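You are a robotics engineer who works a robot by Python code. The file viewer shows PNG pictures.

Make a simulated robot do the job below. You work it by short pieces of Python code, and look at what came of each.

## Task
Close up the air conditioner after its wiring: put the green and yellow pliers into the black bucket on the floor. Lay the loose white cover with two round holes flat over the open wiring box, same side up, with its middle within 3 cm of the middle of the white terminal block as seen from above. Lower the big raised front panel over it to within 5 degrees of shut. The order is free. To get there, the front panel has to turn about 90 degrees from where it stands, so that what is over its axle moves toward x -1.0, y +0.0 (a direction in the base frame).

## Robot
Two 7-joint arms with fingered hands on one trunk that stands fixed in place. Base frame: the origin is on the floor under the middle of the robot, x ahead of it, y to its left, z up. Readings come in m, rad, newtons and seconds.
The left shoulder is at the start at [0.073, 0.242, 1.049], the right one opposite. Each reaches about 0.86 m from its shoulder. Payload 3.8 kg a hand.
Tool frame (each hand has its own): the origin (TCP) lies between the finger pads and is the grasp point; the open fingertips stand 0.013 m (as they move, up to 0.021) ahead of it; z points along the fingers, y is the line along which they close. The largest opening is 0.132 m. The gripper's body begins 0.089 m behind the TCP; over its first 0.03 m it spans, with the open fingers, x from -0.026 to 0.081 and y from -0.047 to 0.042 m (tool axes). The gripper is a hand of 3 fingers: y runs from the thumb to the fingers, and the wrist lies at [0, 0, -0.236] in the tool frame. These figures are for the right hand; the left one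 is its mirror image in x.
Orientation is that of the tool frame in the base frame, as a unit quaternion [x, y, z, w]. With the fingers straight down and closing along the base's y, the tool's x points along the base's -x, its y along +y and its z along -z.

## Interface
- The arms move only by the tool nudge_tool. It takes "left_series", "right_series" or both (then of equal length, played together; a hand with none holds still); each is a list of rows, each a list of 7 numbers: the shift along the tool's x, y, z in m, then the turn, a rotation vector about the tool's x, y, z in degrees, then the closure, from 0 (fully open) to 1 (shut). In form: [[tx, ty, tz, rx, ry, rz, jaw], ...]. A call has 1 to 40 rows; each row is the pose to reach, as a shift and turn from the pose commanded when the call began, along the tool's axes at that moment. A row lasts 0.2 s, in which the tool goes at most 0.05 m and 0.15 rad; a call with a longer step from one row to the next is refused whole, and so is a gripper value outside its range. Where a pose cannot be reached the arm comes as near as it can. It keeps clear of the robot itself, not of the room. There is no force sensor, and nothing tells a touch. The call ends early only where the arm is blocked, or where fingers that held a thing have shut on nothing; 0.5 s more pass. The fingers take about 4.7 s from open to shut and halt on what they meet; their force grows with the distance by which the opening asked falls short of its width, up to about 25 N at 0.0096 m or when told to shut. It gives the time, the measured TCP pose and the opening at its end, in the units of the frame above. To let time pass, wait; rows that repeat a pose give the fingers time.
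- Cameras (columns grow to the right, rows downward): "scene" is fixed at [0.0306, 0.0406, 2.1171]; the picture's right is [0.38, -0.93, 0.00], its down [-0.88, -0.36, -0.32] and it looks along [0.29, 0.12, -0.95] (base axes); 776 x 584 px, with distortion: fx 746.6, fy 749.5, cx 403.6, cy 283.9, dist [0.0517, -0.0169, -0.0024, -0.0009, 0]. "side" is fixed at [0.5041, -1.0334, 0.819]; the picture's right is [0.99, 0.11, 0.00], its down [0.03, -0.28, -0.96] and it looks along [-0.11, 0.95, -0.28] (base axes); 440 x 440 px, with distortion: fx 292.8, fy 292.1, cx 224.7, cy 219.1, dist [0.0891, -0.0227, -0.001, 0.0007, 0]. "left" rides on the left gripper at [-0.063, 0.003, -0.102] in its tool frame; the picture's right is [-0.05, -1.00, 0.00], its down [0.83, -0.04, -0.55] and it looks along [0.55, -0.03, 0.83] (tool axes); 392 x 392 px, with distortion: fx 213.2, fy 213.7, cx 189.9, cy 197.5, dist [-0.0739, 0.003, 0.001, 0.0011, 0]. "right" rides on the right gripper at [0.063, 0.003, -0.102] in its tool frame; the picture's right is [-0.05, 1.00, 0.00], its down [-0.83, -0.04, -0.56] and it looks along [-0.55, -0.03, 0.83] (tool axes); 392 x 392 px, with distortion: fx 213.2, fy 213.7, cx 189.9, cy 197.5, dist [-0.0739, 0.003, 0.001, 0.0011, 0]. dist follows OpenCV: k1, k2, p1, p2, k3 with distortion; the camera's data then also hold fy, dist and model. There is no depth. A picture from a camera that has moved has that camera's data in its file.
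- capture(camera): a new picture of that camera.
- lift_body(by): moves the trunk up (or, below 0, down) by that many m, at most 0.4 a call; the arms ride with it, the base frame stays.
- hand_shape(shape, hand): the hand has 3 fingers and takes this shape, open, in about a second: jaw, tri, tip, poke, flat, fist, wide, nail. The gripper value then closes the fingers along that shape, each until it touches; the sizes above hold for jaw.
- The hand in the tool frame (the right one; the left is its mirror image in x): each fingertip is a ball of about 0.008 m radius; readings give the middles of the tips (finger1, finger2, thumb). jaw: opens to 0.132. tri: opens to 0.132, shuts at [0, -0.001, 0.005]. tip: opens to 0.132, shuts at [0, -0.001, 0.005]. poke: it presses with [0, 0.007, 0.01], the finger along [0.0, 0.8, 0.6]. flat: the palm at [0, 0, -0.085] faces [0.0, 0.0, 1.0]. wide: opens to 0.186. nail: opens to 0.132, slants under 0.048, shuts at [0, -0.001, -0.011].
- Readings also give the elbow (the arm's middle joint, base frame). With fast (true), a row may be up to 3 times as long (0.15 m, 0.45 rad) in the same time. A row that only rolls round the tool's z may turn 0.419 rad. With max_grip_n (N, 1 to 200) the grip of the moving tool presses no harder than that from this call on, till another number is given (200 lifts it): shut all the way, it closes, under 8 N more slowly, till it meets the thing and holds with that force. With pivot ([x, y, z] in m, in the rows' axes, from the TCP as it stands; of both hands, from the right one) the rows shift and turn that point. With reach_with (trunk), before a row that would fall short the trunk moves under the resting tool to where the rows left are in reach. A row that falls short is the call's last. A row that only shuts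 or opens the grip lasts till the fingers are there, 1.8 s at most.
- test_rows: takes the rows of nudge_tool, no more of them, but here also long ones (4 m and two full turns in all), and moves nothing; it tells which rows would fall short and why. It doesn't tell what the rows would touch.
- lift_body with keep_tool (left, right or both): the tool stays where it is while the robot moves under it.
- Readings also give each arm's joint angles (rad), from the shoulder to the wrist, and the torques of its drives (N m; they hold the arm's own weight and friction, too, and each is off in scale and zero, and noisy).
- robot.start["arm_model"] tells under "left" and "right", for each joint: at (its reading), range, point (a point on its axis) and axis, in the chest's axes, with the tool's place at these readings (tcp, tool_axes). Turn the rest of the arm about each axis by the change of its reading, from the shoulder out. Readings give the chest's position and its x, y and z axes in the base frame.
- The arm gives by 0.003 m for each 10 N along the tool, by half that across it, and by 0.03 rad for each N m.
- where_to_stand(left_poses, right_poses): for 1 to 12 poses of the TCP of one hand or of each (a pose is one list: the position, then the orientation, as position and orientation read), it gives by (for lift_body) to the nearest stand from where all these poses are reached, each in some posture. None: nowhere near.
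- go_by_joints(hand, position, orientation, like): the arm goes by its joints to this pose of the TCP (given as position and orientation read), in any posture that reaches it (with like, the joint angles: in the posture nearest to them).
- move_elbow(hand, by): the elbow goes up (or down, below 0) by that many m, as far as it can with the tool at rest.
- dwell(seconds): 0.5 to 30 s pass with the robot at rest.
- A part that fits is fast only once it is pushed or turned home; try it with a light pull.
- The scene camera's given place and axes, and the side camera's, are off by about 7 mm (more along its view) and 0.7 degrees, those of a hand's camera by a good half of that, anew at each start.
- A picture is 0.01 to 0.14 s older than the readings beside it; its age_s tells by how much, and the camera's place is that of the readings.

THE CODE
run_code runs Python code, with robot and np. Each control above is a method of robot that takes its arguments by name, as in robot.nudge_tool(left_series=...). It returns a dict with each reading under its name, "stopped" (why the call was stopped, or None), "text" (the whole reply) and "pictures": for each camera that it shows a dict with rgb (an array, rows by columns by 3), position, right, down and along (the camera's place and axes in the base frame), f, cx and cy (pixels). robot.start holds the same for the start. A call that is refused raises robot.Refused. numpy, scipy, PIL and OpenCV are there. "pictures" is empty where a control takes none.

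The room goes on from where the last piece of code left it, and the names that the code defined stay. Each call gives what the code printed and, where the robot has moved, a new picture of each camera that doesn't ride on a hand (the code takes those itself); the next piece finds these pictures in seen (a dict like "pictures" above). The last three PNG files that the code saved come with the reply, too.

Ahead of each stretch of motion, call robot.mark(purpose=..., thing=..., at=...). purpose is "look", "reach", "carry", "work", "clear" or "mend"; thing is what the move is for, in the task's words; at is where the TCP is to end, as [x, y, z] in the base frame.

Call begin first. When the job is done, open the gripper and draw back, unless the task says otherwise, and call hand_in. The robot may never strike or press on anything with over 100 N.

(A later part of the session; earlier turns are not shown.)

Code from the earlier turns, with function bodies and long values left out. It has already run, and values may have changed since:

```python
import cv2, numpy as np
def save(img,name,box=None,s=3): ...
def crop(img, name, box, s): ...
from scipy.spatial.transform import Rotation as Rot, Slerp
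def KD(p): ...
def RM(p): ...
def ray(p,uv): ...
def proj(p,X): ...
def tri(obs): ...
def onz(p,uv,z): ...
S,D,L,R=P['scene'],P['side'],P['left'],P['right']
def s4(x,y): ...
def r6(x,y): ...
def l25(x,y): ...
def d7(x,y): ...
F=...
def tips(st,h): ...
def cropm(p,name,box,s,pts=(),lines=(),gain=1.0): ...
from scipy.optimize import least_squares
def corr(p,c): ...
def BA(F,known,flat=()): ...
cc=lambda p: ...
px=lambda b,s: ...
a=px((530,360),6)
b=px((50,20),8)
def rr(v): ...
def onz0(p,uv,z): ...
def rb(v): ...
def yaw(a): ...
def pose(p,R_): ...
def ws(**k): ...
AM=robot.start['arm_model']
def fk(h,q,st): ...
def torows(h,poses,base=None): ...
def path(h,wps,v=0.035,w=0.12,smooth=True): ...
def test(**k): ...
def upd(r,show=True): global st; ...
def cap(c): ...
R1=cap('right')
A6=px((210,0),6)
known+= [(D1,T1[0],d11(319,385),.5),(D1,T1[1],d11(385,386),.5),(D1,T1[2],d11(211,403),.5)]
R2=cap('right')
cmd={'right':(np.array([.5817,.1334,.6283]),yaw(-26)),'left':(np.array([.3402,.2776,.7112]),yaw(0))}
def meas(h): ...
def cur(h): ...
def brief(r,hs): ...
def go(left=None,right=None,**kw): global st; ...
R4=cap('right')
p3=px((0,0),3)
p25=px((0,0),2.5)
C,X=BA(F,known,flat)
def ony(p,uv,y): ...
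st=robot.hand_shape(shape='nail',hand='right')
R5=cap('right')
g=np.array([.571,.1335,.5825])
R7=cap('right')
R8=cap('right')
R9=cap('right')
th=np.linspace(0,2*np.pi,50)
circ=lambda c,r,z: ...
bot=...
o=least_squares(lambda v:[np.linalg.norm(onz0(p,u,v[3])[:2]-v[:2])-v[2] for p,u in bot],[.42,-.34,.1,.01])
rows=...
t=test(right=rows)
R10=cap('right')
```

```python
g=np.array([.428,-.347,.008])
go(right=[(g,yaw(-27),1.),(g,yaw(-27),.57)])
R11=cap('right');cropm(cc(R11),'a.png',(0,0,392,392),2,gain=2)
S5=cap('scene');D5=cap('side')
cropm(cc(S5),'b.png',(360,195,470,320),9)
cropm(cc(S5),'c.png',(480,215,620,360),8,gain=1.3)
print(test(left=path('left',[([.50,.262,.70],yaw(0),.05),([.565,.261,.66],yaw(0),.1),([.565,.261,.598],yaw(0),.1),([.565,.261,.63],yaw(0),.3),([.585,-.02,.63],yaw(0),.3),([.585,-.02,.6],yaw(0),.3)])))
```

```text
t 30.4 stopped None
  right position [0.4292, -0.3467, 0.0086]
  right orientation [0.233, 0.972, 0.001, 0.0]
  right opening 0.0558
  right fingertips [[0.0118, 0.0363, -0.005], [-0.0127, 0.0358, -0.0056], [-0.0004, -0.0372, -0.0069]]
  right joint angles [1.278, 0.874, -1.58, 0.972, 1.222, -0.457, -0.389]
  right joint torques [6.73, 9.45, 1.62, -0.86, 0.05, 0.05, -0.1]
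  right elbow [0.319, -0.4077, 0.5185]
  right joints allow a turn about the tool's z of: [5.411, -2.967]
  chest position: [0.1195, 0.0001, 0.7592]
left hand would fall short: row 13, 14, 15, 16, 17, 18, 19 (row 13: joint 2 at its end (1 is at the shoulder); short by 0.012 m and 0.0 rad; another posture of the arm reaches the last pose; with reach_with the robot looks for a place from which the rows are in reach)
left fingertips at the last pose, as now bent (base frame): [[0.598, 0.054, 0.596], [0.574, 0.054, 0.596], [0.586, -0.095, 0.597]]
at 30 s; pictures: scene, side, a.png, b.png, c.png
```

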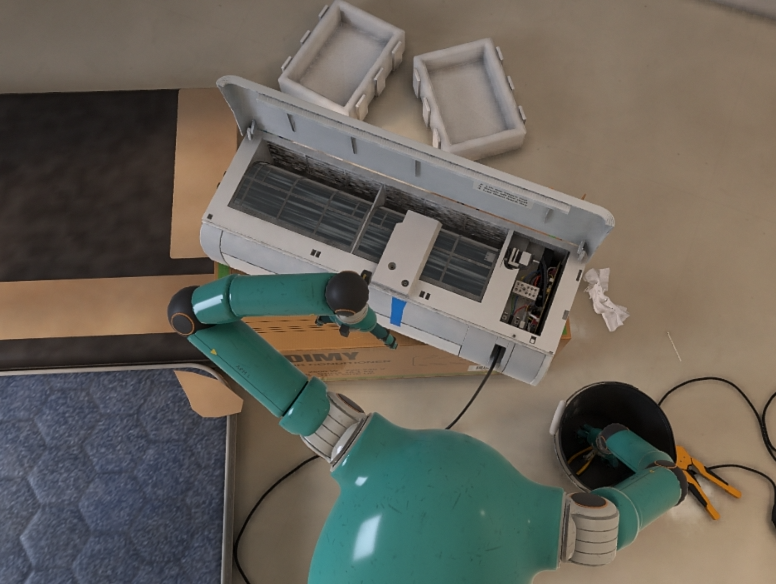

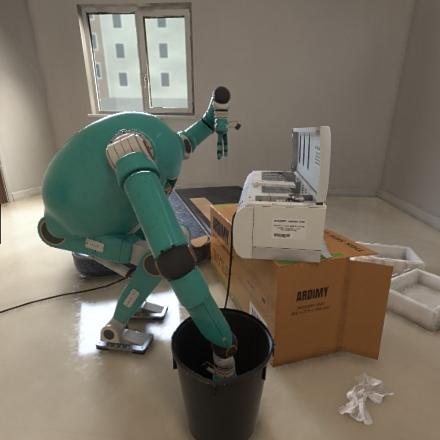

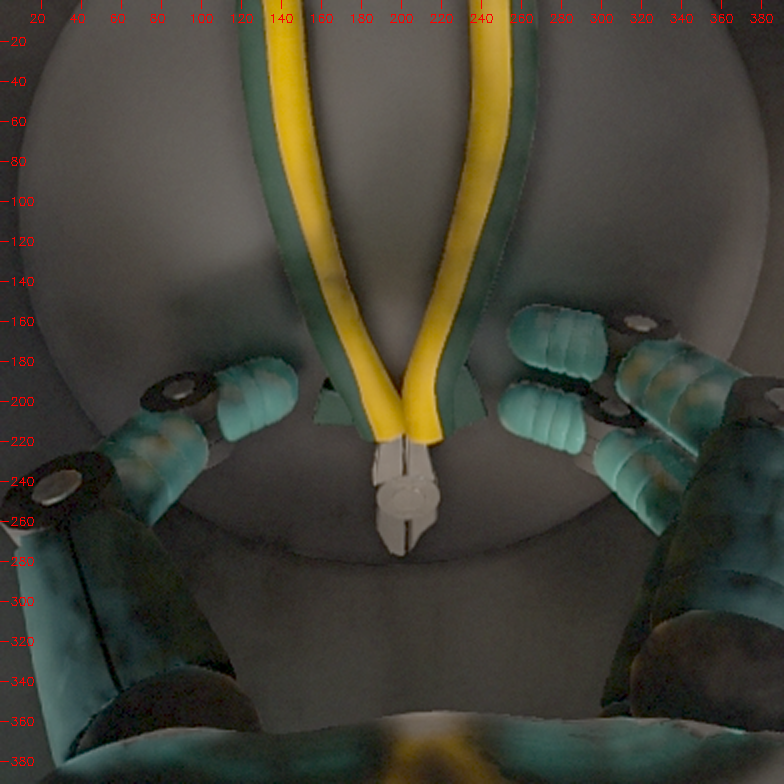

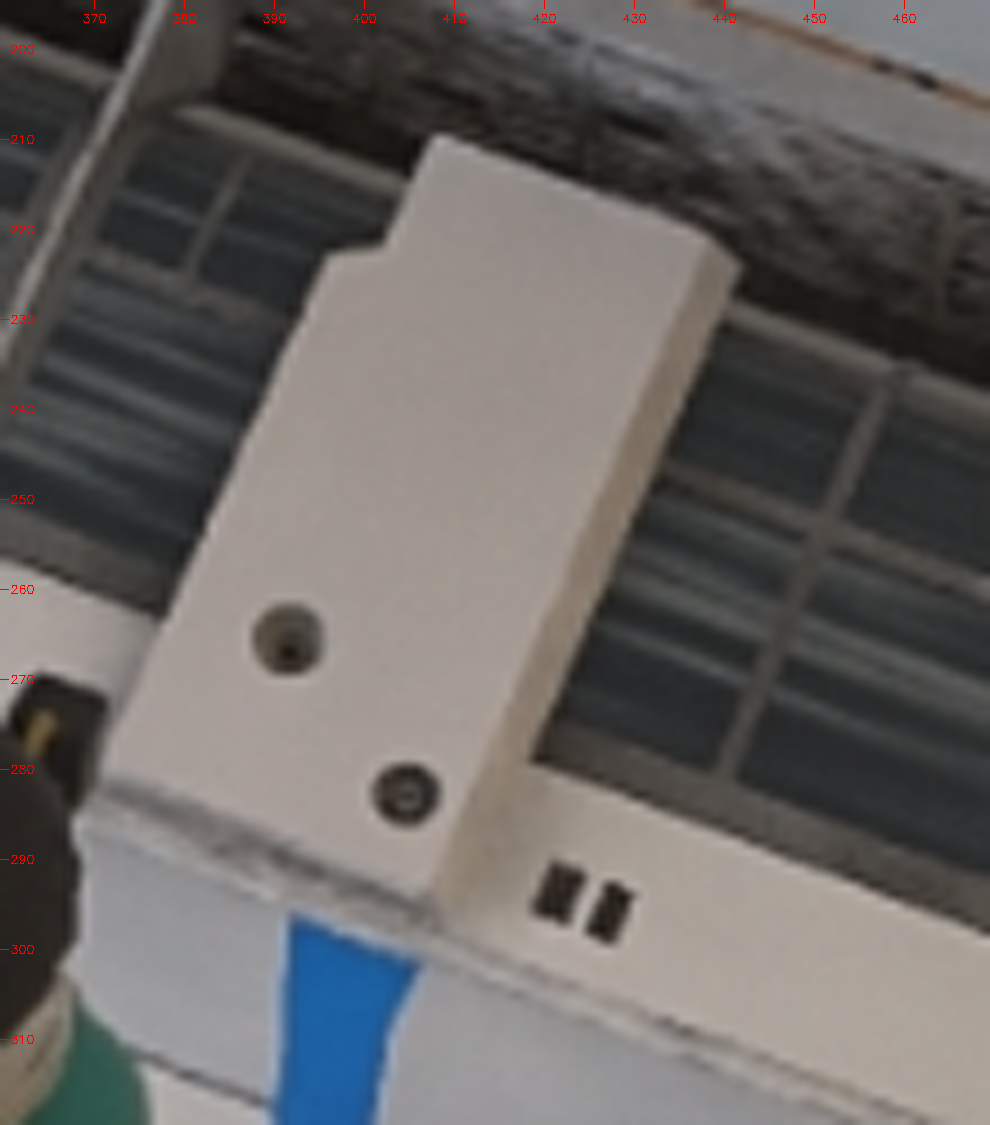

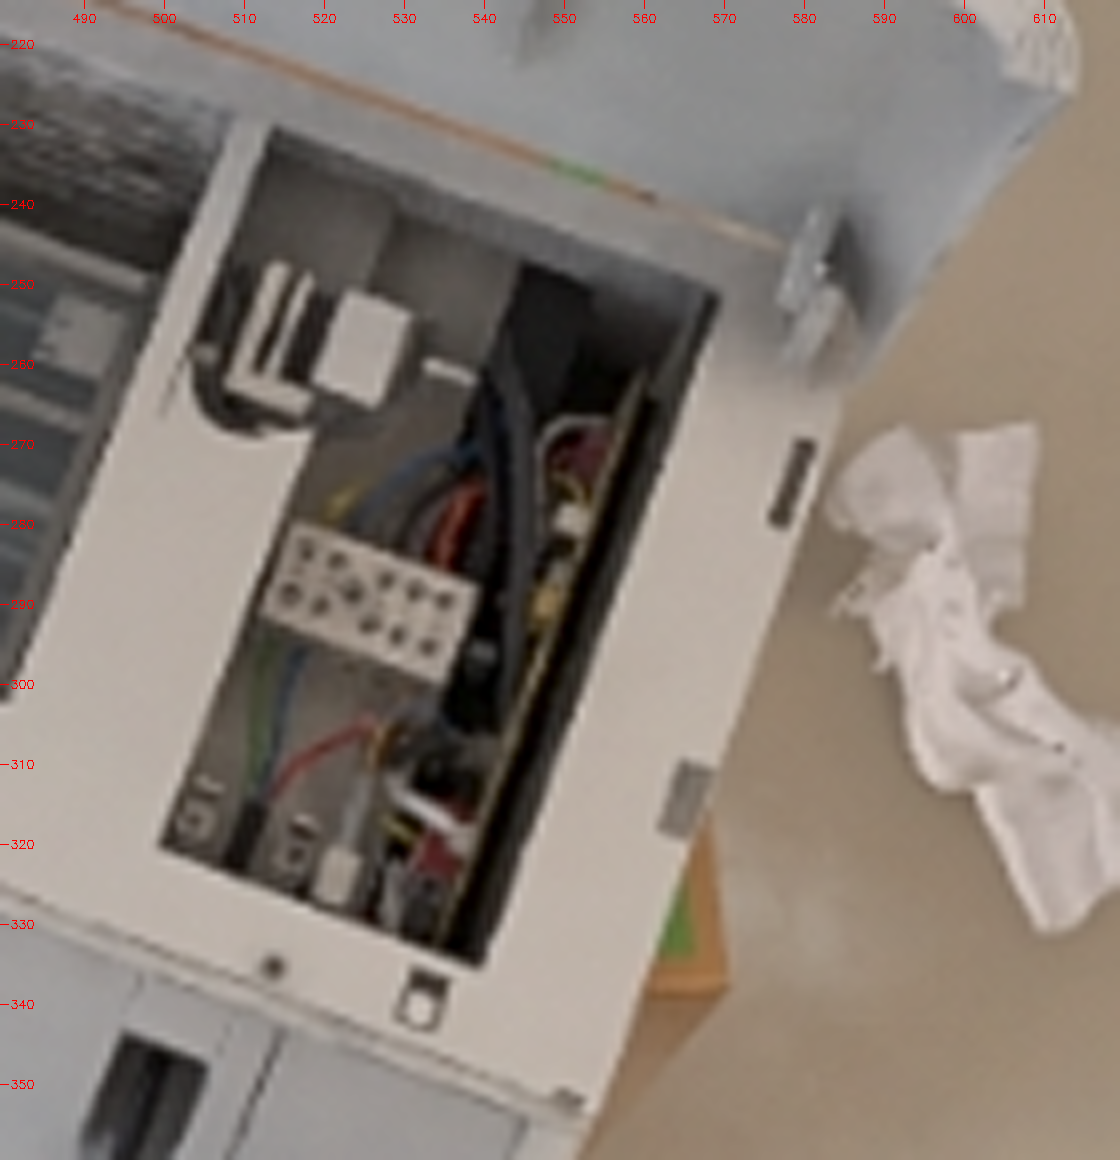

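```python
s9=px((360,195),9); s8=px((480,215),8); d12=px((240,150),12)
def fitline(obs,x0=.565):
    # line y=a+b(x-x0), z=c+d(x-x0)
    def res(v):
        p0=np.array([x0,v[0],v[2]]);dd=np.array([1,v[1],v[3]]);r=[]
        for p,u in obs:
            o,d=ray(cc(p),u);n=np.cross(d,dd);n/=np.linalg.norm(n);r.append(n@(p0-o)/np.linalg.norm(p0-o)*p['f'])
        return r
    o=least_squares(res,[.22,0,.6,0]);return o.x.round(4),o.fun.round(1)
top=[(S5,s9(708,239)),(S5,s9(560,590)),(S5,s9(430,898)),(R1,A6(545,30)),(R1,A6(640,400)),(R1,A6(733,905)),(R2,p3(937,5)),(R2,p3(1000,250)),(R2,p3(1028,505)),(R4,p25(805,5)),(R4,p25(850,230)),(R4,p25(874,455)),(R5,p3(948,5)),(R5,p3(1047,520)),(R,r6(917,205)),(R,r6(829,622)),(D,d12(660,420)),(D,d12(200,397))]
low=[(S5,s9(742,266)),(S5,s9(530,760)),(R1,A6(531,307)),(R1,A6(672,905)),(R2,p3(852,10)),(R2,p3(943,372)),(R4,p25(734,8)),(R4,p25(807,324)),(R5,p3(872,28)),(R5,p3(967,411)),(R,r6(800,612)),(R,r6(860,315)),(D,d12(660,456)),(D,d12(270,429))]
print(fitline(top));print(fitline(low))
for u in [(440,130),(385,243),(328,258),(160,618),(100,772)]: print('left',onz(cc(S5),s9(*u),.601))
for u in [(294,523),(477,585),(442,684),(260,618)]: print('tb',onz(cc(S5),s8(*u),.583))
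for u in [(158,846),(485,970),(722,293),(272,125),(317,425)]: print('box',onz(cc(S5),s8(*u),.591))
def chest(dz):
    f=-dz/.3; th=np.radians(28.05+f*18.45)
    return {'chest position':[.0432+f*.0755,0,1.06+dz],'chest axes':[[np.cos(th),0,-np.sin(th)],[0,1,0],[np.sin(th),0,np.cos(th)]]}
def ik(h,p,R_,s,q0,ez=None):
    rg=np.array(AM[h]['range'])
    def res(q):
        pp,rr,pts=fk(h,q,s); r=np.r_[(pp-p)*100,(R_.inv()*rr).as_rotvec()*20,(q-q0)*.01]
        return r if ez is None else np.r_[r,(pts[3][2]-ez)*3]
    o=least_squares(res,np.clip(q0,rg[:,0]+.011,rg[:,1]-.011),bounds=(rg[:,0]+.01,rg[:,1]-.01))
    return o.x.round(2),round(float(np.linalg.norm(o.fun[:6])/100),4),fk(h,o.x,s)[2][3].round(3)
q0=np.array([2.4,.3,1.2,1.0,-1.6,1.7,0])
for dz in (-.3,-.25,-.2):
  for ez in (.78,.85,.92,1.0):
    print(dz,ez,*ik('left',np.array([.583,-.022,.62]),yaw(0),chest(dz),q0,ez))
```

```text
(array([ 0.2231,  0.0052,  0.6007, -0.0487]), array([-0.1, -0.3, -0.4, -0.4,  0.3,  0. ,  0.3,  2.8,  0. ,  0.3,  0.8,
       -0.8, -1.9, -1.2, -0.2,  0.7,  0.2, -0.4]))
(array([ 0.2139,  0.0044,  0.5906, -0.0455]), array([-0.2,  0.1, -0.3,  0.4,  0.3,  0.1,  0.3,  0.1, -0.3, -0.6,  0.4,
       -0.1, -0.1,  0.1]))
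left [0.6577 0.2943 0.601 ]
left [0.6249 0.2955 0.601 ]
left [0.616  0.3069 0.601 ]
left [0.5146 0.3088 0.601 ]
left [0.4733 0.3069 0.601 ]
tb [0.5988 0.0175 0.583 ]
tb [ 0.6008 -0.0341  0.583 ]
tb [ 0.5709 -0.0345  0.583 ]
tb [0.57  0.017 0.583]
box [0.4974 0.0208 0.591 ]
box [ 0.4982 -0.0703  0.591 ]
box [ 0.7019 -0.068   0.591 ]
box [0.7023 0.0621 0.591 ]
box [0.6245 0.0213 0.591 ]
-0.3 0.78 [ 2.37  0.67 -1.11  1.48 -1.55  1.83 -0.23] 0.0 [0.489 0.251 0.78 ]
-0.3 0.85 [ 2.62  0.73 -1.5   1.49 -1.29  1.57 -0.27] 0.0 [0.477 0.257 0.85 ]
-0.3 0.92 [ 2.89  0.7  -1.92  1.48 -1.    1.3  -0.39] 0.0 [0.45  0.238 0.92 ]
-0.3 1.0 [ 2.96  0.67 -2.03  1.48 -0.91  1.24 -0.44] 0.0 [0.441 0.229 0.936]
-0.25 0.78 [ 2.16  0.6  -1.02  1.46 -1.72  1.85 -0.28] 0.0 [0.476 0.247 0.78 ]
-0.25 0.85 [ 2.39  0.69 -1.39  1.46 -1.45  1.58 -0.27] 0.0 [0.474 0.257 0.85 ]
-0.25 0.92 [ 2.65  0.69 -1.79  1.46 -1.17  1.32 -0.34] 0.0 [0.459 0.243 0.92 ]
-0.25 1.0 [ 2.96  0.53 -2.3   1.45 -0.69  1.01 -0.59] 0.0 [0.421 0.188 0.994]
-0.2 0.78 [ 1.96  0.52 -0.91  1.41 -1.91  1.86 -0.36] 0.0 [0.455 0.237 0.78 ]
-0.2 0.85 [ 2.18  0.63 -1.29  1.41 -1.61  1.6  -0.31] 0.0 [0.464 0.252 0.85 ]
-0.2 0.92 [ 2.43  0.65 -1.68  1.42 -1.33  1.33 -0.34] 0.0 [0.46  0.243 0.92 ]
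-0.2 1.0 [ 2.74  0.53 -2.2   1.41 -0.86  1.01 -0.52] 0.0 [0.434 0.194 1.   ]
at 30 s; pictures: none, as the robot has not moved
```

```python
qc=np.array(st['left_joint angles'])
for nm,q0 in (('A',np.array([2.4,.9,-1.2,1.5,-1.5,1.7,0])),('B',np.array([-.5,2.3,1.8,1.5,-1.5,1.7,0]))):
  for p in ([.55,.262,.68],[.565,.26,.6],[.583,-.022,.62]):
    for ez in (.72,.78,.85,.92):
      print(nm,p,ez,*ik('left',np.array(p),yaw(0),st,q0,ez))
for v in (.035,.02):
  rows=path('left',[([.54,.262,.68],yaw(0),.05),([.563,.261,.65],yaw(0),.1),([.563,.261,.598],yaw(0),.1),([.563,.261,.62],yaw(0),.3),([.58,-.02,.62],yaw(0),.3),([.58,-.02,.6],yaw(0),.3)],v=v)
  print(len(rows),test(left=rows)); print([r[0].round(2).tolist() for r in rows])
```

```text
A [0.55, 0.262, 0.68] 0.72 [ 2.13  1.42 -0.76  1.86 -1.36  2.   -0.56] 0.0001 [0.382 0.473 0.787]
A [0.55, 0.262, 0.68] 0.78 [ 2.13  1.42 -0.76  1.86 -1.36  2.   -0.56] 0.0 [0.382 0.473 0.788]
A [0.55, 0.262, 0.68] 0.85 [ 2.58  1.54 -1.38  1.88 -1.24  1.76 -0.63] 0.0 [0.356 0.479 0.85 ]
A [0.55, 0.262, 0.68] 0.92 [ 2.96  1.53 -1.86  1.88 -1.16  1.62 -0.69] 0.0 [0.34  0.474 0.891]
A [0.565, 0.26, 0.6] 0.72 [ 1.81  1.32 -0.57  1.89 -1.56  1.97 -0.6 ] 0.0 [0.386 0.47  0.72 ]
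A [0.565, 0.26, 0.6] 0.78 [ 2.09  1.47 -0.99  1.91 -1.44  1.75 -0.61] 0.0 [0.373 0.482 0.78 ]
A [0.565, 0.26, 0.6] 0.85 [ 2.64  1.52 -1.7   1.91 -1.31  1.5  -0.66] 0.0 [0.359 0.477 0.85 ]
A [0.565, 0.26, 0.6] 0.92 [ 2.96  1.48 -2.11  1.91 -1.22  1.36 -0.71] 0.0 [0.353 0.464 0.89 ]
A [0.583, -0.022, 0.62] 0.72 [ 2.24  0.58 -0.89  1.48 -1.72  2.   -0.24] 0.0 [0.49  0.236 0.737]
A [0.583, -0.022, 0.62] 0.78 [ 2.38  0.67 -1.12  1.48 -1.55  1.83 -0.23] 0.0 [0.49  0.252 0.78 ]
A [0.583, -0.022, 0.62] 0.85 [ 2.62  0.74 -1.5   1.49 -1.29  1.56 -0.27] 0.0 [0.477 0.258 0.85 ]
A [0.583, -0.022, 0.62] 0.92 [ 2.89  0.7  -1.92  1.49 -0.99  1.3  -0.39] 0.0 [0.45  0.238 0.92 ]
B [0.55, 0.262, 0.68] 0.72 [-1.    2.41  2.34  1.72 -1.45  2.   -0.65] 0.0001 [0.364 0.46  0.79 ]
B [0.55, 0.262, 0.68] 0.78 [-1.    2.41  2.34  1.72 -1.45  2.   -0.65] 0.0 [0.364 0.46  0.79 ]
B [0.55, 0.262, 0.68] 0.85 [-0.51  2.31  1.7   1.71 -1.25  1.76 -0.7 ] 0.0 [0.341 0.466 0.85 ]
B [0.55, 0.262, 0.68] 0.92 [ 0.13  2.39  0.87  1.72 -0.99  1.51 -0.82] 0.0 [0.314 0.446 0.92 ]
B [0.565, 0.26, 0.6] 0.72 [-1.14  2.4   2.26  1.75 -1.55  1.81 -0.68] 0.0 [0.36  0.466 0.766]
B [0.565, 0.26, 0.6] 0.78 [-1.05  2.38  2.14  1.75 -1.5   1.75 -0.68] 0.0 [0.358 0.468 0.78 ]
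B [0.565, 0.26, 0.6] 0.85 [-0.45  2.33  1.38  1.74 -1.27  1.5  -0.73] 0.0 [0.345 0.462 0.85 ]
B [0.565, 0.26, 0.6] 0.92 [ 0.07  2.47  0.68  1.76 -0.99  1.23 -0.86] 0.0 [0.333 0.429 0.92 ]
B [0.583, -0.022, 0.62] 0.72 [-0.52  2.56  1.57  1.9  -1.32  1.11 -0.32] 0.1108 [0.392 0.405 0.849]
B [0.583, -0.022, 0.62] 0.78 [-0.52  2.56  1.57  1.9  -1.32  1.11 -0.32] 0.1108 [0.392 0.405 0.849]
B [0.583, -0.022, 0.62] 0.85 [-0.52  2.56  1.57  1.9  -1.32  1.11 -0.32] 0.1108 [0.392 0.405 0.849]
B [0.583, -0.022, 0.62] 0.92 [-0.52  2.56  1.57  1.9  -1.32  1.11 -0.32] 0.1108 [0.392 0.405 0.849]
18 left hand would fall short: row 13, 14, 15, 16, 17, 18 (row 13: joint 2 at its end (1 is at the shoulder); short by 0.031 m and 0.0 rad; another posture of the arm reaches the last pose; with reach_with the robot looks for a place from which the rows are in reach)
left fingertips at the last pose, as now bent (base frame): [[0.593, 0.054, 0.596], [0.569, 0.054, 0.596], [0.581, -0.095, 0.597]]
[[0.37, 0.27, 0.71], [0.41, 0.27, 0.7], [0.44, 0.27, 0.7], [0.48, 0.27, 0.69], [0.51, 0.26, 0.68], [0.54, 0.26, 0.67], [0.56, 0.26, 0.65], [0.56, 0.26, 0.62], [0.56, 0.25, 0.62], [0.56, 0.23, 0.62], [0.57, 0.2, 0.62], [0.57, 0.17, 0.62], [0.57, 0.13, 0.62], [0.57, 0.1, 0.62], [0.58, 0.06, 0.62], [0.58, 0.03, 0.62], [0.58, -0.0, 0.62], [0.58, -0.02, 0.6]]
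31 left hand would fall short: row 22, 23, 24, 25, 26, 27, 28, 29, 30, 31 (row 22: joint 2 at its end (1 is at the shoulder); short by 0.023 m and 0.0 rad; another posture of the arm reaches the last pose; with reach_with the robot looks for a place from which the rows are in reach)
left fingertips at the last pose, as now bent (base frame): [[0.593, 0.054, 0.596], [0.569, 0.054, 0.596], [0.581, -0.095, 0.597]]
[[0.36, 0.28, 0.71], [0.38, 0.27, 0.71], [0.4, 0.27, 0.7], [0.42, 0.27, 0.7], [0.44, 0.27, 0.7], [0.46, 0.27, 0.69], [0.48, 0.27, 0.69], [0.5, 0.27, 0.69], [0.52, 0.26, 0.68], [0.53, 0.26, 0.68], [0.55, 0.26, 0.67], [0.56, 0.26, 0.65], [0.56, 0.26, 0.63], [0.56, 0.26, 0.62], [0.56, 0.26, 0.61], [0.56, 0.25, 0.62], [0.56, 0.24, 0.62], [0.57, 0.22, 0.62], [0.57, 0.2, 0.62], [0.57, 0.18, 0.62], [0.57, 0.16, 0.62], [0.57, 0.14, 0.62], [0.57, 0.12, 0.62], [0.57, 0.1, 0.62], [0.57, 0.08, 0.62], [0.58, 0.06, 0.62], [0.58, 0.04, 0.62], [0.58, 0.02, 0.62], [0.58, -0.0, 0.62], [0.58, -0.02, 0.61], [0.58, -0.02, 0.6]]
at 30 s; pictures: scene, side
```

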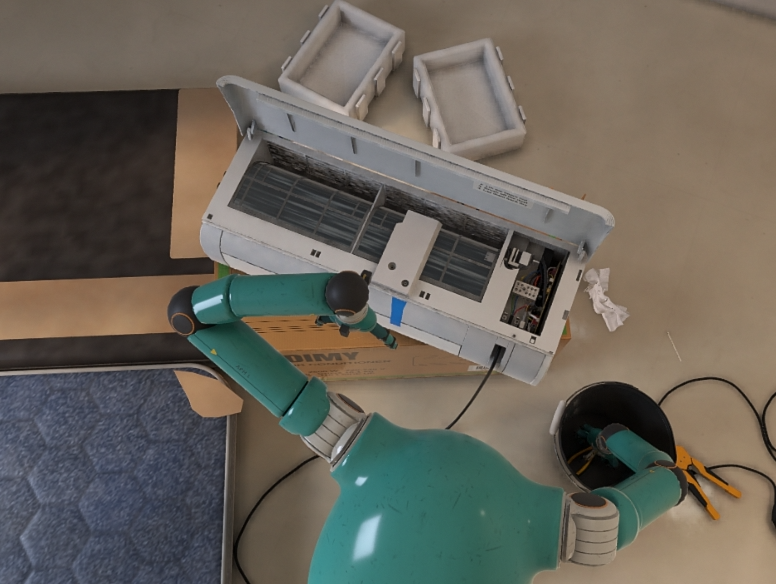

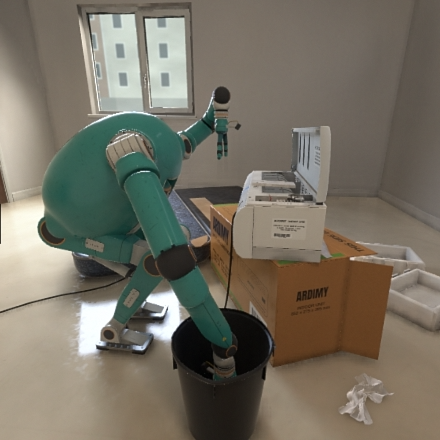

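```python
qA=ik('left',np.array([.555,.261,.665]),yaw(0),st,np.array([2.3,1.5,-1.1,1.9,-1.3,1.8,-.6]),.82)[0];print(qA)
for f in np.linspace(0,1,11):
    p,r,pts=fk('left',qc+(qA-qc)*f,st); print(p.round(3),r.apply([0,0,1]).round(2),pts[3].round(2))
def tilt(a): return Rot.from_euler('y',-a,degrees=True)*yaw(-90)
print(tilt(60).as_matrix().round(2))
H=np.array([.693,0,.61])
for dz in (-.3,-.2,-.1):
  for y in (.35,.5):
    q=np.array([2.3,1.3,-1.1,1.5,-1.3,1.5,1.0]);print('--',dz,y)
    for ang,tl in ((0,35),(20,42),(45,52),(70,62),(88,68)):
        p=H+Rot.from_euler('y',-ang,degrees=True).apply([0,y,.205])
        q,e,el=ik('left',p,tilt(tl),chest(dz),q);print(ang,p.round(3),q,e,el)
```

```text
[ 2.34  1.5  -1.11  1.88 -1.31  1.82 -0.61]
[0.341 0.277 0.712] [ 0. -0. -1.] [0.24 0.54 0.84]
[0.363 0.278 0.711] [ 0.   -0.06 -1.  ] [0.24 0.54 0.83]
[0.385 0.278 0.709] [ 0.   -0.1  -0.99] [0.25 0.54 0.82]
[0.408 0.278 0.705] [-0.   -0.14 -0.99] [0.27 0.54 0.81]
[0.43  0.276 0.7  ] [-0.01 -0.16 -0.99] [0.28 0.53 0.8 ]
[0.452 0.272 0.694] [-0.01 -0.17 -0.98] [0.29 0.53 0.79]
[0.474 0.269 0.687] [-0.02 -0.17 -0.99] [0.31 0.52 0.79]
[0.495 0.264 0.68 ] [-0.02 -0.15 -0.99] [0.33 0.51 0.79]
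[0.516 0.261 0.673] [-0.02 -0.12 -0.99] [0.34 0.5  0.8 ]
[0.536 0.259 0.668] [-0.01 -0.06 -1.  ] [0.36 0.49 0.81]
[0.556 0.26  0.665] [ 0.01  0.   -1.  ] [0.37 0.48 0.82]
[[-0.    0.5   0.87]
 [ 1.    0.    0.  ]
 [-0.    0.87 -0.5 ]]
-- -0.3 0.35
0 [0.693 0.35  0.815] [ 2.96  1.4  -1.77  0.95 -1.16  1.54  2.99] 0.0914 [0.365 0.442 0.909]
20 [0.623 0.35  0.803] [ 1.07  2.56 -0.32  1.77 -0.51  0.71  2.99] 0.0553 [0.18  0.449 0.985]
45 [0.548 0.35  0.755] [ 1.6   2.56 -0.83  2.19 -0.69  0.42  2.99] 0.0658 [0.099 0.484 0.944]
70 [0.5  0.35 0.68] [ 1.91  2.56 -1.16  2.5   1.36 -0.42  0.83] 0.0513 [0.066 0.505 0.899]
88 [0.488 0.35  0.617] [ 2.36  2.56 -2.09  2.5  -0.43 -0.22  1.94] 0.0626 [0.044 0.528 0.807]
-- -0.3 0.5
0 [0.693 0.5   0.815] [ 2.96  1.63 -1.71  1.   -1.35  1.49  2.99] 0.0335 [0.316 0.493 0.882]
20 [0.623 0.5   0.803] [ 1.13  2.56 -0.52  1.61 -0.62  0.76  2.99] 0.0023 [0.17  0.456 0.98 ]
45 [0.548 0.5   0.755] [ 1.83  2.56 -1.09  1.99 -0.89  0.6   2.99] 0.0196 [0.073 0.5   0.911]
70 [0.5  0.5  0.68] [ 2.06  2.56 -1.52  2.15 -1.13  0.29  2.99] 0.0507 [0.055 0.515 0.868]
88 [0.488 0.5   0.617] [ 1.46  2.56 -1.64  2.38 -1.2  -0.65  2.99] 0.0115 [0.105 0.489 0.94 ]
-- -0.2 0.35
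0 [0.693 0.35  0.815] [ 2.96  1.42 -2.36  1.21 -0.81  1.02  2.99] 0.0773 [0.324 0.453 1.017]
20 [0.623 0.35  0.803] [ 2.96  1.94 -2.15  1.72 -1.12  0.88  2.99] 0.1003 [0.212 0.54  0.937]
45 [0.548 0.35  0.755] [ 0.94  2.56 -0.52  2.45  0.58 -0.42  1.93] 0.0 [0.152 0.448 1.089]
70 [0.5  0.35 0.68] [ 0.39  2.56 -0.6   2.5  -0.64 -0.9   2.91] 0.0322 [0.242 0.436 1.069]
88 [0.488 0.35  0.617] [-0.32  2.56 -0.18  2.5  -0.58 -1.5   2.83] 0.006 [0.334 0.431 0.982]
-- -0.2 0.5
0 [0.693 0.5   0.815] [ 2.96  1.64 -2.28  1.16 -1.07  1.06  2.99] 0.0286 [0.279 0.499 0.986]
20 [0.623 0.5   0.803] [ 0.78  2.48 -0.51  1.72 -0.62  0.45  2.99] 0.0 [0.184 0.46  1.072]
45 [0.548 0.5   0.755] [ 1.18  2.52 -1.03  2.13 -0.7   0.02  2.89] 0.0 [0.114 0.474 1.066]
70 [0.5  0.5  0.68] [ 1.23  2.42 -1.44  2.29 -1.03 -0.5   2.94] 0.0 [0.117 0.501 1.034]
88 [0.488 0.5   0.617] [ 1.17  2.2  -1.6   2.23 -1.12 -0.84  2.87] 0.0 [0.156 0.532 0.981]
-- -0.1 0.35
0 [0.693 0.35  0.815] [ 2.75  1.35 -2.56  1.39 -0.67  0.59  2.99] 0.0568 [0.312 0.447 1.112]
20 [0.623 0.35  0.803] [ 2.83  1.7  -2.56  1.72 -0.92  0.43  2.99] 0.0799 [0.233 0.514 1.076]
45 [0.548 0.35  0.755] [ 2.74  1.94 -2.56  2.38  0.36 -0.8   1.56] 0.0 [0.175 0.544 1.031]
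70 [0.5  0.35 0.68] [ 2.2   1.74 -2.56  2.43 -0.51 -1.08  2.27] 0.0 [0.228 0.532 1.019]
88 [0.488 0.35  0.617] [ 1.85  1.46 -2.48  2.27 -0.73 -1.4   2.51] 0.0 [0.294 0.505 0.96 ]
-- -0.1 0.5
0 [0.693 0.5   0.815] [ 2.74  1.52 -2.56  1.26 -0.85  0.65  2.99] 0.0139 [0.279 0.484 1.091]
20 [0.623 0.5   0.803] [ 2.9   1.9  -2.56  1.55 -1.15  0.6   2.99] 0.035 [0.186 0.539 1.043]
45 [0.548 0.5   0.755] [ 1.08  2.18 -1.12  2.07  0.02 -0.2   1.98] 0.0 [0.134 0.527 1.093]
70 [0.5  0.5  0.68] [ 0.96  2.05 -1.37  2.12 -0.94 -0.66  2.75] 0.0 [0.152 0.542 1.052]
88 [0.488 0.5   0.617] [ 0.86  1.82 -1.43  1.98 -1.09 -0.91  2.78] 0.0 [0.171 0.555 0.983]
at 30 s; pictures: none, as the robot has not moved
```

```python
robot.mark(purpose='clear',thing='green and yellow pliers',at=[.428,-.347,.42])
go(right=path('right',[([.428,-.347,.04],yaw(-27),.57,.016),([.428,-.347,.42],yaw(-27),.57,.046)]))
robot.mark(purpose='reach',thing='loose white cover',at=[.562,.261,.597])
g=np.array([.56,.261,.66])
st=robot.go_by_joints(hand='left',position=list(g),orientation=list(yaw(0).as_quat()),like=list(map(float,qA))); brief(st,['left'])
cmd['left']=(g,yaw(0))
L1=cap('left'); TL=tips(st,'left'); Tg=TL.copy();Tg[:,2]=.593
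cropm(cc(L1),'a.png',(0,0,392,392),3,np.vstack([TL,Tg,[X['hole1'],X['hole2'],X['sqs'],X['cross'],X['notch']]]),gain=1.2)
print(test(left=path('left',[([.563,.261,.598],yaw(0),.1),([.563,.261,.62],yaw(0),.3),([.58,-.02,.62],yaw(0),.3),([.58,-.02,.6],yaw(0),.3)])))
```

```text
t 33.2 stopped None
  right position [0.4352, -0.3448, 0.4194]
  right orientation [0.233, 0.972, 0.001, 0.0]
  right opening 0.0563
  right fingertips [[0.0118, 0.0363, -0.005], [-0.0127, 0.0358, -0.0056], [-0.0004, -0.0372, -0.0069]]
  right joint angles [1.658, 1.873, -1.285, 2.307, 1.414, -1.091, -0.155]
  right joint torques [5.39, 9.59, 5.13, -0.08, 0.11, 0.0, -0.1]
  right elbow [0.2584, -0.5426, 0.7965]
  right joints allow a turn about the tool's z of: [3.142, -2.793]
  chest position: [0.1196, 0.0001, 0.759]
t 36.5 stopped None
  left position [0.5596, 0.2604, 0.6588]
  left orientation [0.0, 1.0, 0.0, -0.001]
  left opening 0.132
  left fingertips [[-0.0117, 0.0739, 0.0049], [0.0118, 0.0733, 0.0057], [-0.0007, -0.0754, 0.0036]]
  left joint angles [2.283, 1.482, -1.051, 1.859, -1.332, 1.841, -0.614]
  left joint torques [10.69, 3.01, 6.74, -0.47, 0.0, 0.09, 0.04]
  left elbow [0.3735, 0.4756, 0.8096]
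  chest position: [0.1196, 0.0001, 0.7592]
every row is in reach
left fingertips at the last pose, as now bent (base frame): [[0.592, 0.054, 0.595], [0.568, 0.054, 0.595], [0.58, -0.095, 0.596]]
at 37 s; pictures: scene, side, a.png
```

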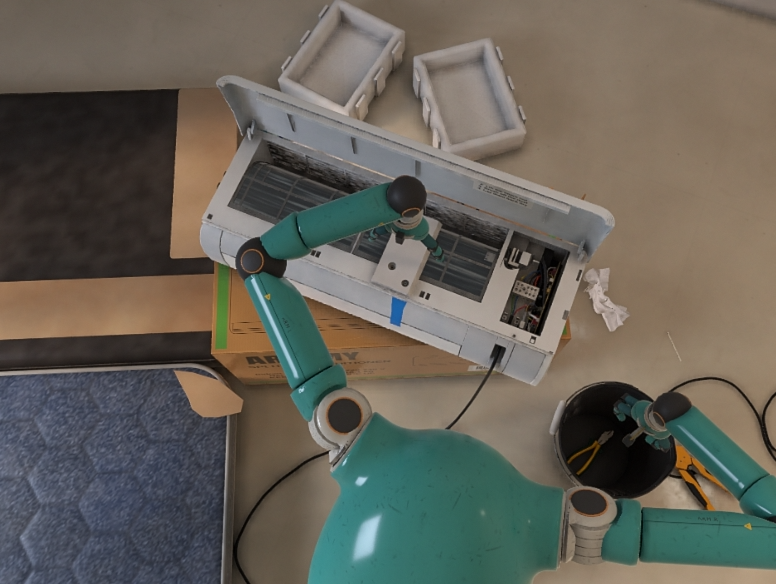

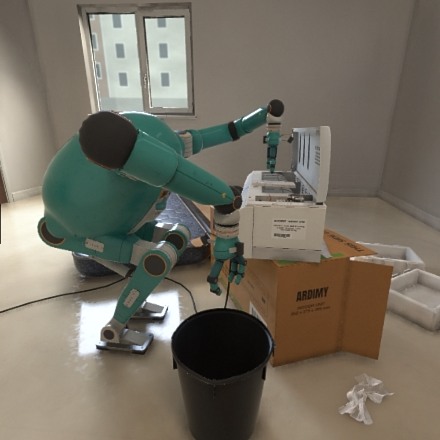

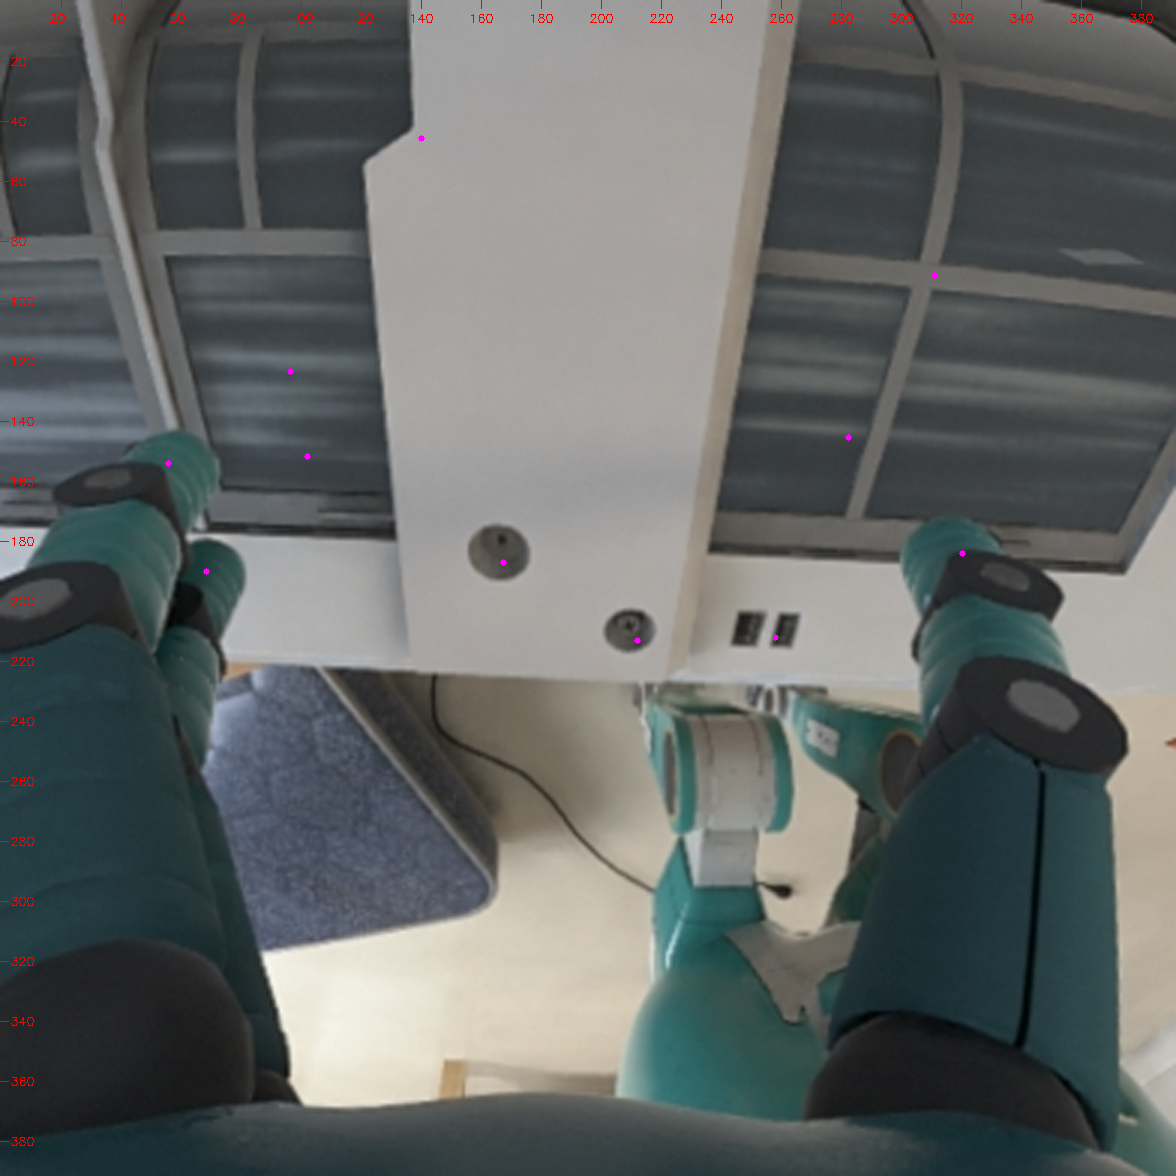

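```python
for k,u in dict(hole1=(629,630),hole2=(498,552),sqs=(765,629),cross=(927,275),notch=(413,128),pitc=(1126,574)).items(): F[k].append((L1,p3(*u)))
F['notch2']=[(S5,s9(328,258)),(L1,p3(364,163))]
F['cov_near_r'].append((L1,p3(667,672)))
F['fcorner'].append((L1,p3(1118,531)))
F['tb_c2'].append((S5,s8(260,618)));F['b6'].append((S5,s8(722,293)))
F['tb3']=[(S5,s8(294,523)),(R,r6(384,513))]
flat=[['screw','sq','boxc1','boxc2','sqs','pitc','b5','b6'],['tb_c','tb_c2','tb4','tb3']]
C,X=BA(F,known,flat)
for k in C: print(k,C[k].round(4))
for k in X: print(k,X[k])
top2=top+[(L1,p3(764,5)),(L1,p3(667,672))];low2=low+[(L1,p3(799,5)),(L1,p3(707,552))]
print(fitline(top2)[0],fitline(low2)[0])
lft=[(S5,s9(328,258)),(S5,s9(160,618)),(L1,p3(364,163)),(L1,p3(397,538)),(R1,A6(1062,35)),(R,r6(1118,207)),(R,r6(1093,308))]
print(fitline(lft))
for u in [(383,400),(397,538)]: print(onz(cc(L1),p3(*u),.601))
print(onz(cc(L1),p3(728,420),.5906))
cropm(cc(cap('side')),'a.png',(240,90,335,210),9,TL)
```

```text
cost 45.022804739929846
scene [-0.0006 -0.003  -0.0062 -0.0052 -0.0056 -0.0014]
side [ 0.0026  0.0006  0.0017 -0.0072  0.0014 -0.0027]
left [ 0.0017  0.0081  0.0035 -0.007  -0.0038 -0.0015]
right [-0.0103  0.0042 -0.0034  0.0045  0.0082  0.0006]
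hole1 [0.4945 0.2382 0.6008]
hole2 [0.5203 0.2797 0.5998]
screw [ 0.4776 -0.0186  0.5914]
sq [ 0.4847 -0.0574  0.591 ]
boxc1 [0.497  0.0211 0.5903]
boxc2 [ 0.4982 -0.0687  0.591 ]
h1end [0.4894 0.1489 0.5974]
h2end [0.5095 0.1879 0.5958]
tip [0.6444 0.0955 0.6025]
cov_far_r [0.6554 0.2245 0.6004]
cov_near_r [0.4735 0.2232 0.5963]
tb_c [ 0.5717 -0.033   0.5826]
tb_c2 [0.5707 0.017  0.5826]
sqs [0.4895 0.19   0.5901]
pitc [0.519  0.0723 0.5911]
tb4 [ 0.601  -0.0333  0.5827]
b6 [ 0.702  -0.0668  0.5905]
b5 [0.702  0.0629 0.5905]
wh [0.653  0.0179 0.5837]
neck [0.5995 0.1225 0.6024]
y1 [0.5    0.1471 0.5992]
y2 [0.5162 0.1815 0.6003]
cross [0.6012 0.1712 0.5871]
notch [0.6244 0.2975 0.5986]
cov_far_l [0.6574 0.2965 0.5982]
cov_low_pit [0.5178 0.2148 0.5922]
cov_low_far [0.6579 0.216  0.5865]
hinge [ 0.6931 -0.0877  0.6259]
fcorner [0.5325 0.0797 0.5871]
notch2 [0.6176 0.3092 0.5968]
tb3 [0.5997 0.0183 0.5827]
[ 0.2247  0.0057  0.599  -0.0472] [ 0.2155  0.0014  0.5888 -0.0362]
(array([ 0.3085, -0.018 ,  0.6013,  0.0283]), array([ 0.1,  0.2, -0. , -0.1,  0. , -0.1,  0.2]))
[0.5648 0.3087 0.601 ]
[0.5243 0.3089 0.601 ]
[0.5606 0.2168 0.5906]
at 37 s; pictures: a.png
```

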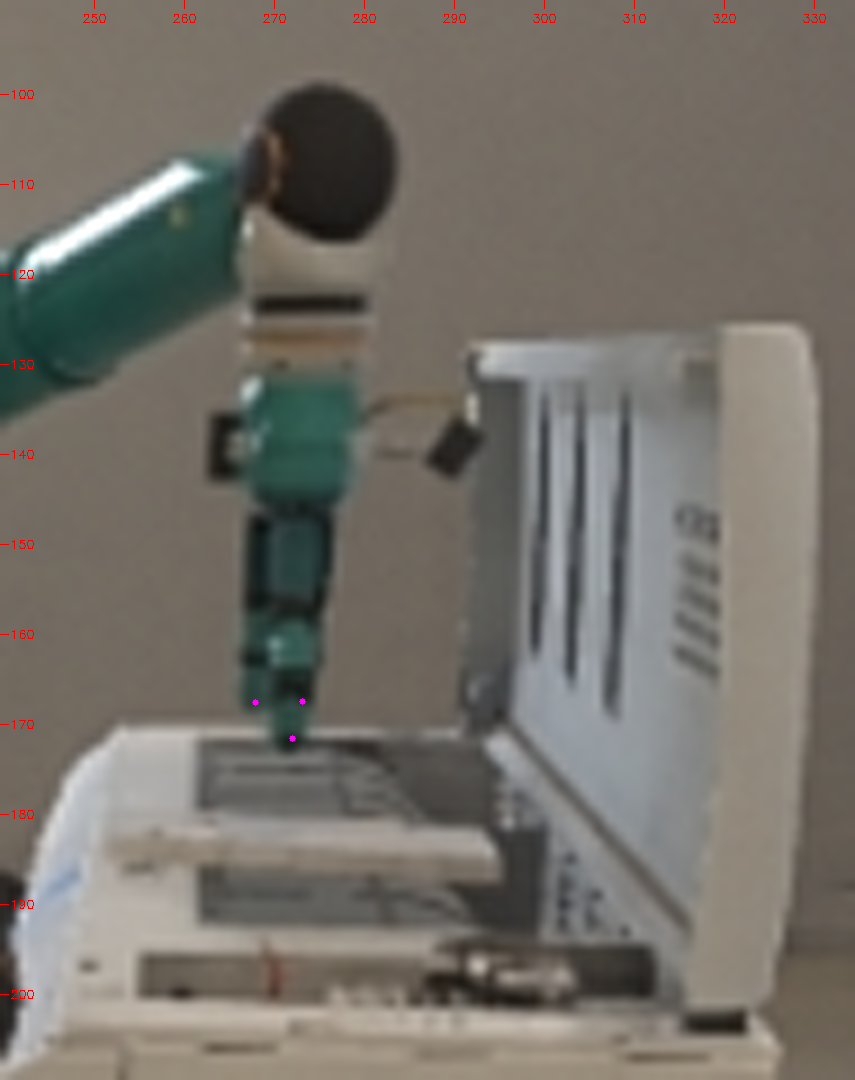

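```python
g=np.array([.563,.263,.596])
go(left=path('left',[([.563,.263,.61],yaw(0),.19,.018),(g,yaw(0),.19,.005)]))
L2=cap('left'); TL=tips(st,'left'); print(TL)
cropm(cc(L2),'a.png',(0,40,392,300),3,TL,gain=1.2)
cropm(cc(cap('side')),'b.png',(240,160,320,210),13,TL)
```

```text
t 38.2 stopped None
  left position [0.5639, 0.2613, 0.6]
  left orientation [0.0, 1.0, 0.0, 0.002]
  left opening 0.1058
  left fingertips [[-0.012, 0.0594, 0.0061], [0.0118, 0.0592, 0.0057], [-0.0002, -0.0584, 0.0052]]
  left joint angles [2.15, 1.494, -1.075, 1.913, -1.417, 1.709, -0.623]
  left joint torques [8.36, 2.89, 4.62, -0.23, 0.13, 0.06, 0.0]
  left elbow [0.3673, 0.4806, 0.7894]
  left joints allow a turn about the tool's z of: [2.269, -3.665]
  chest position: [0.1192, 0.0, 0.7594]
[[0.5759243  0.3207     0.59394805]
 [0.55212289 0.3205     0.59425285]
 [0.5641208  0.2029     0.59480084]]
at 39 s; pictures: scene, side, a.png, b.png
```

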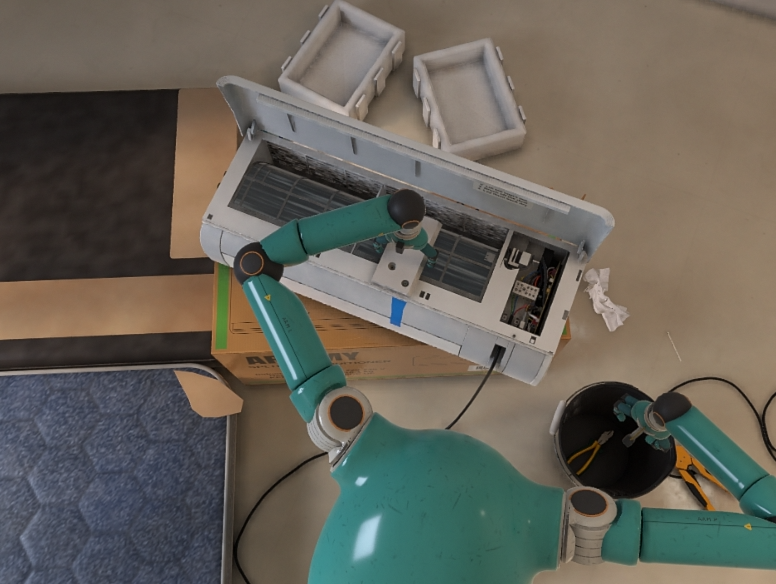

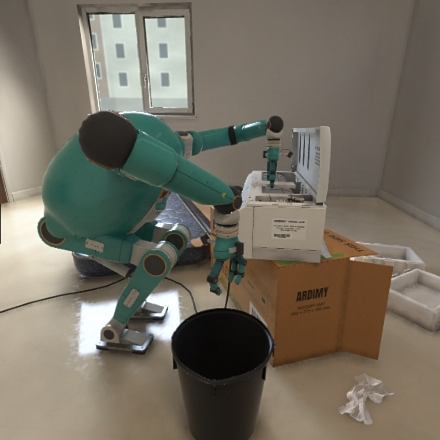

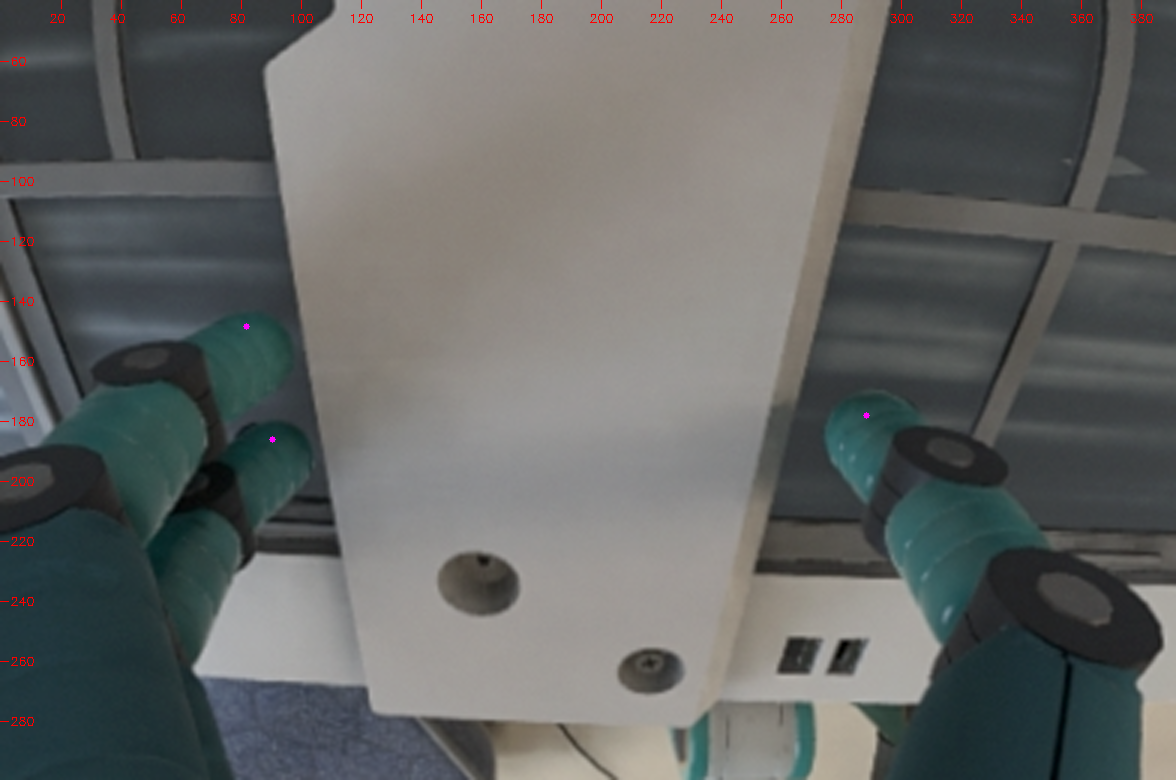

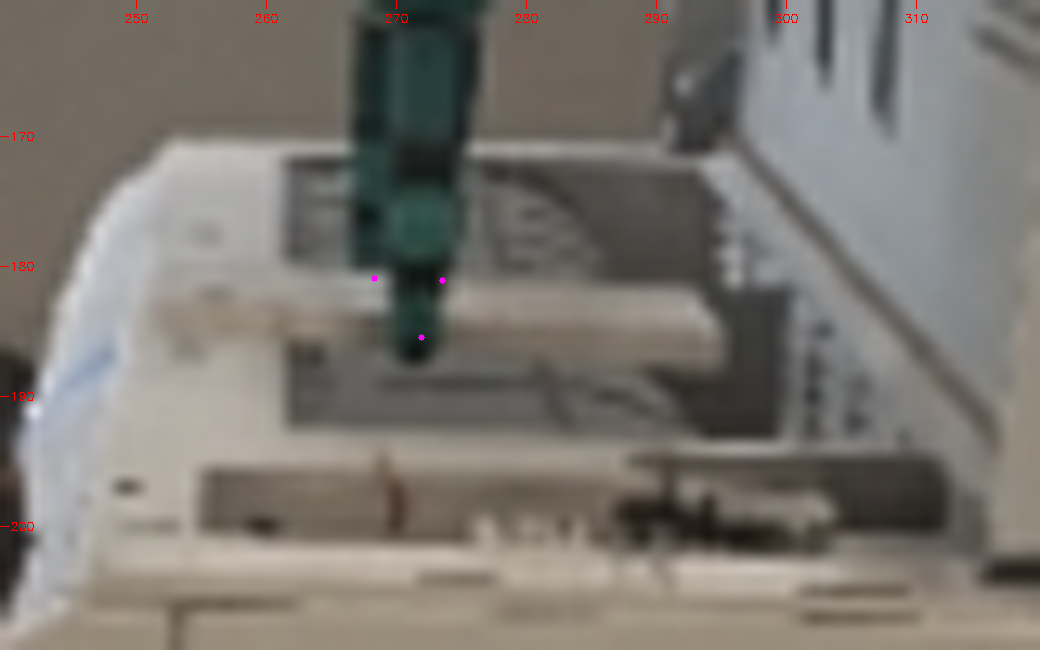

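```python
g=np.array([.563,.263,.598])
go(left=[(g,yaw(0),.19),(g,yaw(0),1.)],max_grip_n=6)
L3=cap('left')
cropm(cc(L3),'a.png',(0,40,392,300),2.5,gain=1.2)
if st['left_opening']>.08:
    robot.mark(purpose='carry',thing='loose white cover',at=[.58,-.022,.604])
    go(left=path('left',[([.563,.263,.618],yaw(0),1,.005)]))
    L4=cap('left')
    cropm(cc(L4),'b.png',(0,40,392,300),2.5,gain=1.2)
cropm(cc(cap('side')),'c.png',(240,160,320,210),13)
```

```text
t 39.5 stopped None
  left position [0.564, 0.261, 0.6002]
  left orientation [0.0, 1.0, 0.001, 0.001]
  left opening 0.0959
  left fingertips [[-0.0115, 0.0542, 0.0052], [0.0115, 0.0549, 0.0056], [0.0001, -0.0544, 0.0053]]
  left joint angles [2.152, 1.492, -1.075, 1.911, -1.417, 1.712, -0.621]
  left joint torques [9.27, 3.01, 5.22, -0.56, 0.11, -0.04, 0.05]
  left elbow [0.3673, 0.4806, 0.7894]
  left joints allow a turn about the tool's z of: [2.269, -3.665]
  chest position: [0.1193, 0.0, 0.7593]
t 41.0 stopped stopped in row 5 (left hand): the held thing left the tool; the commanded pose is now the measured one
  left position [0.5629, 0.2626, 0.6183]
  left orientation [0.0, 1.0, -0.001, 0.0]
  left opening 0.0642
  left fingertips [[-0.0123, 0.0404, 0.0054], [0.012, 0.0409, 0.0049], [0.0, -0.0413, 0.0048]]
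  left joint angles [2.183, 1.491, -1.054, 1.894, -1.389, 1.756, -0.623]
  left joint torques [11.11, 3.43, 6.92, -0.74, -0.02, 0.09, 0.02]
  left elbow [0.3667, 0.4785, 0.795]
  left joints allow a turn about the tool's z of: [2.269, -3.665]
  chest position: [0.1196, 0.0001, 0.7593]
  stopped in row 5 (left hand): the held thing left the tool; the commanded pose is now the measured one
at 42 s; pictures: scene, side, a.png, b.png, c.png
```

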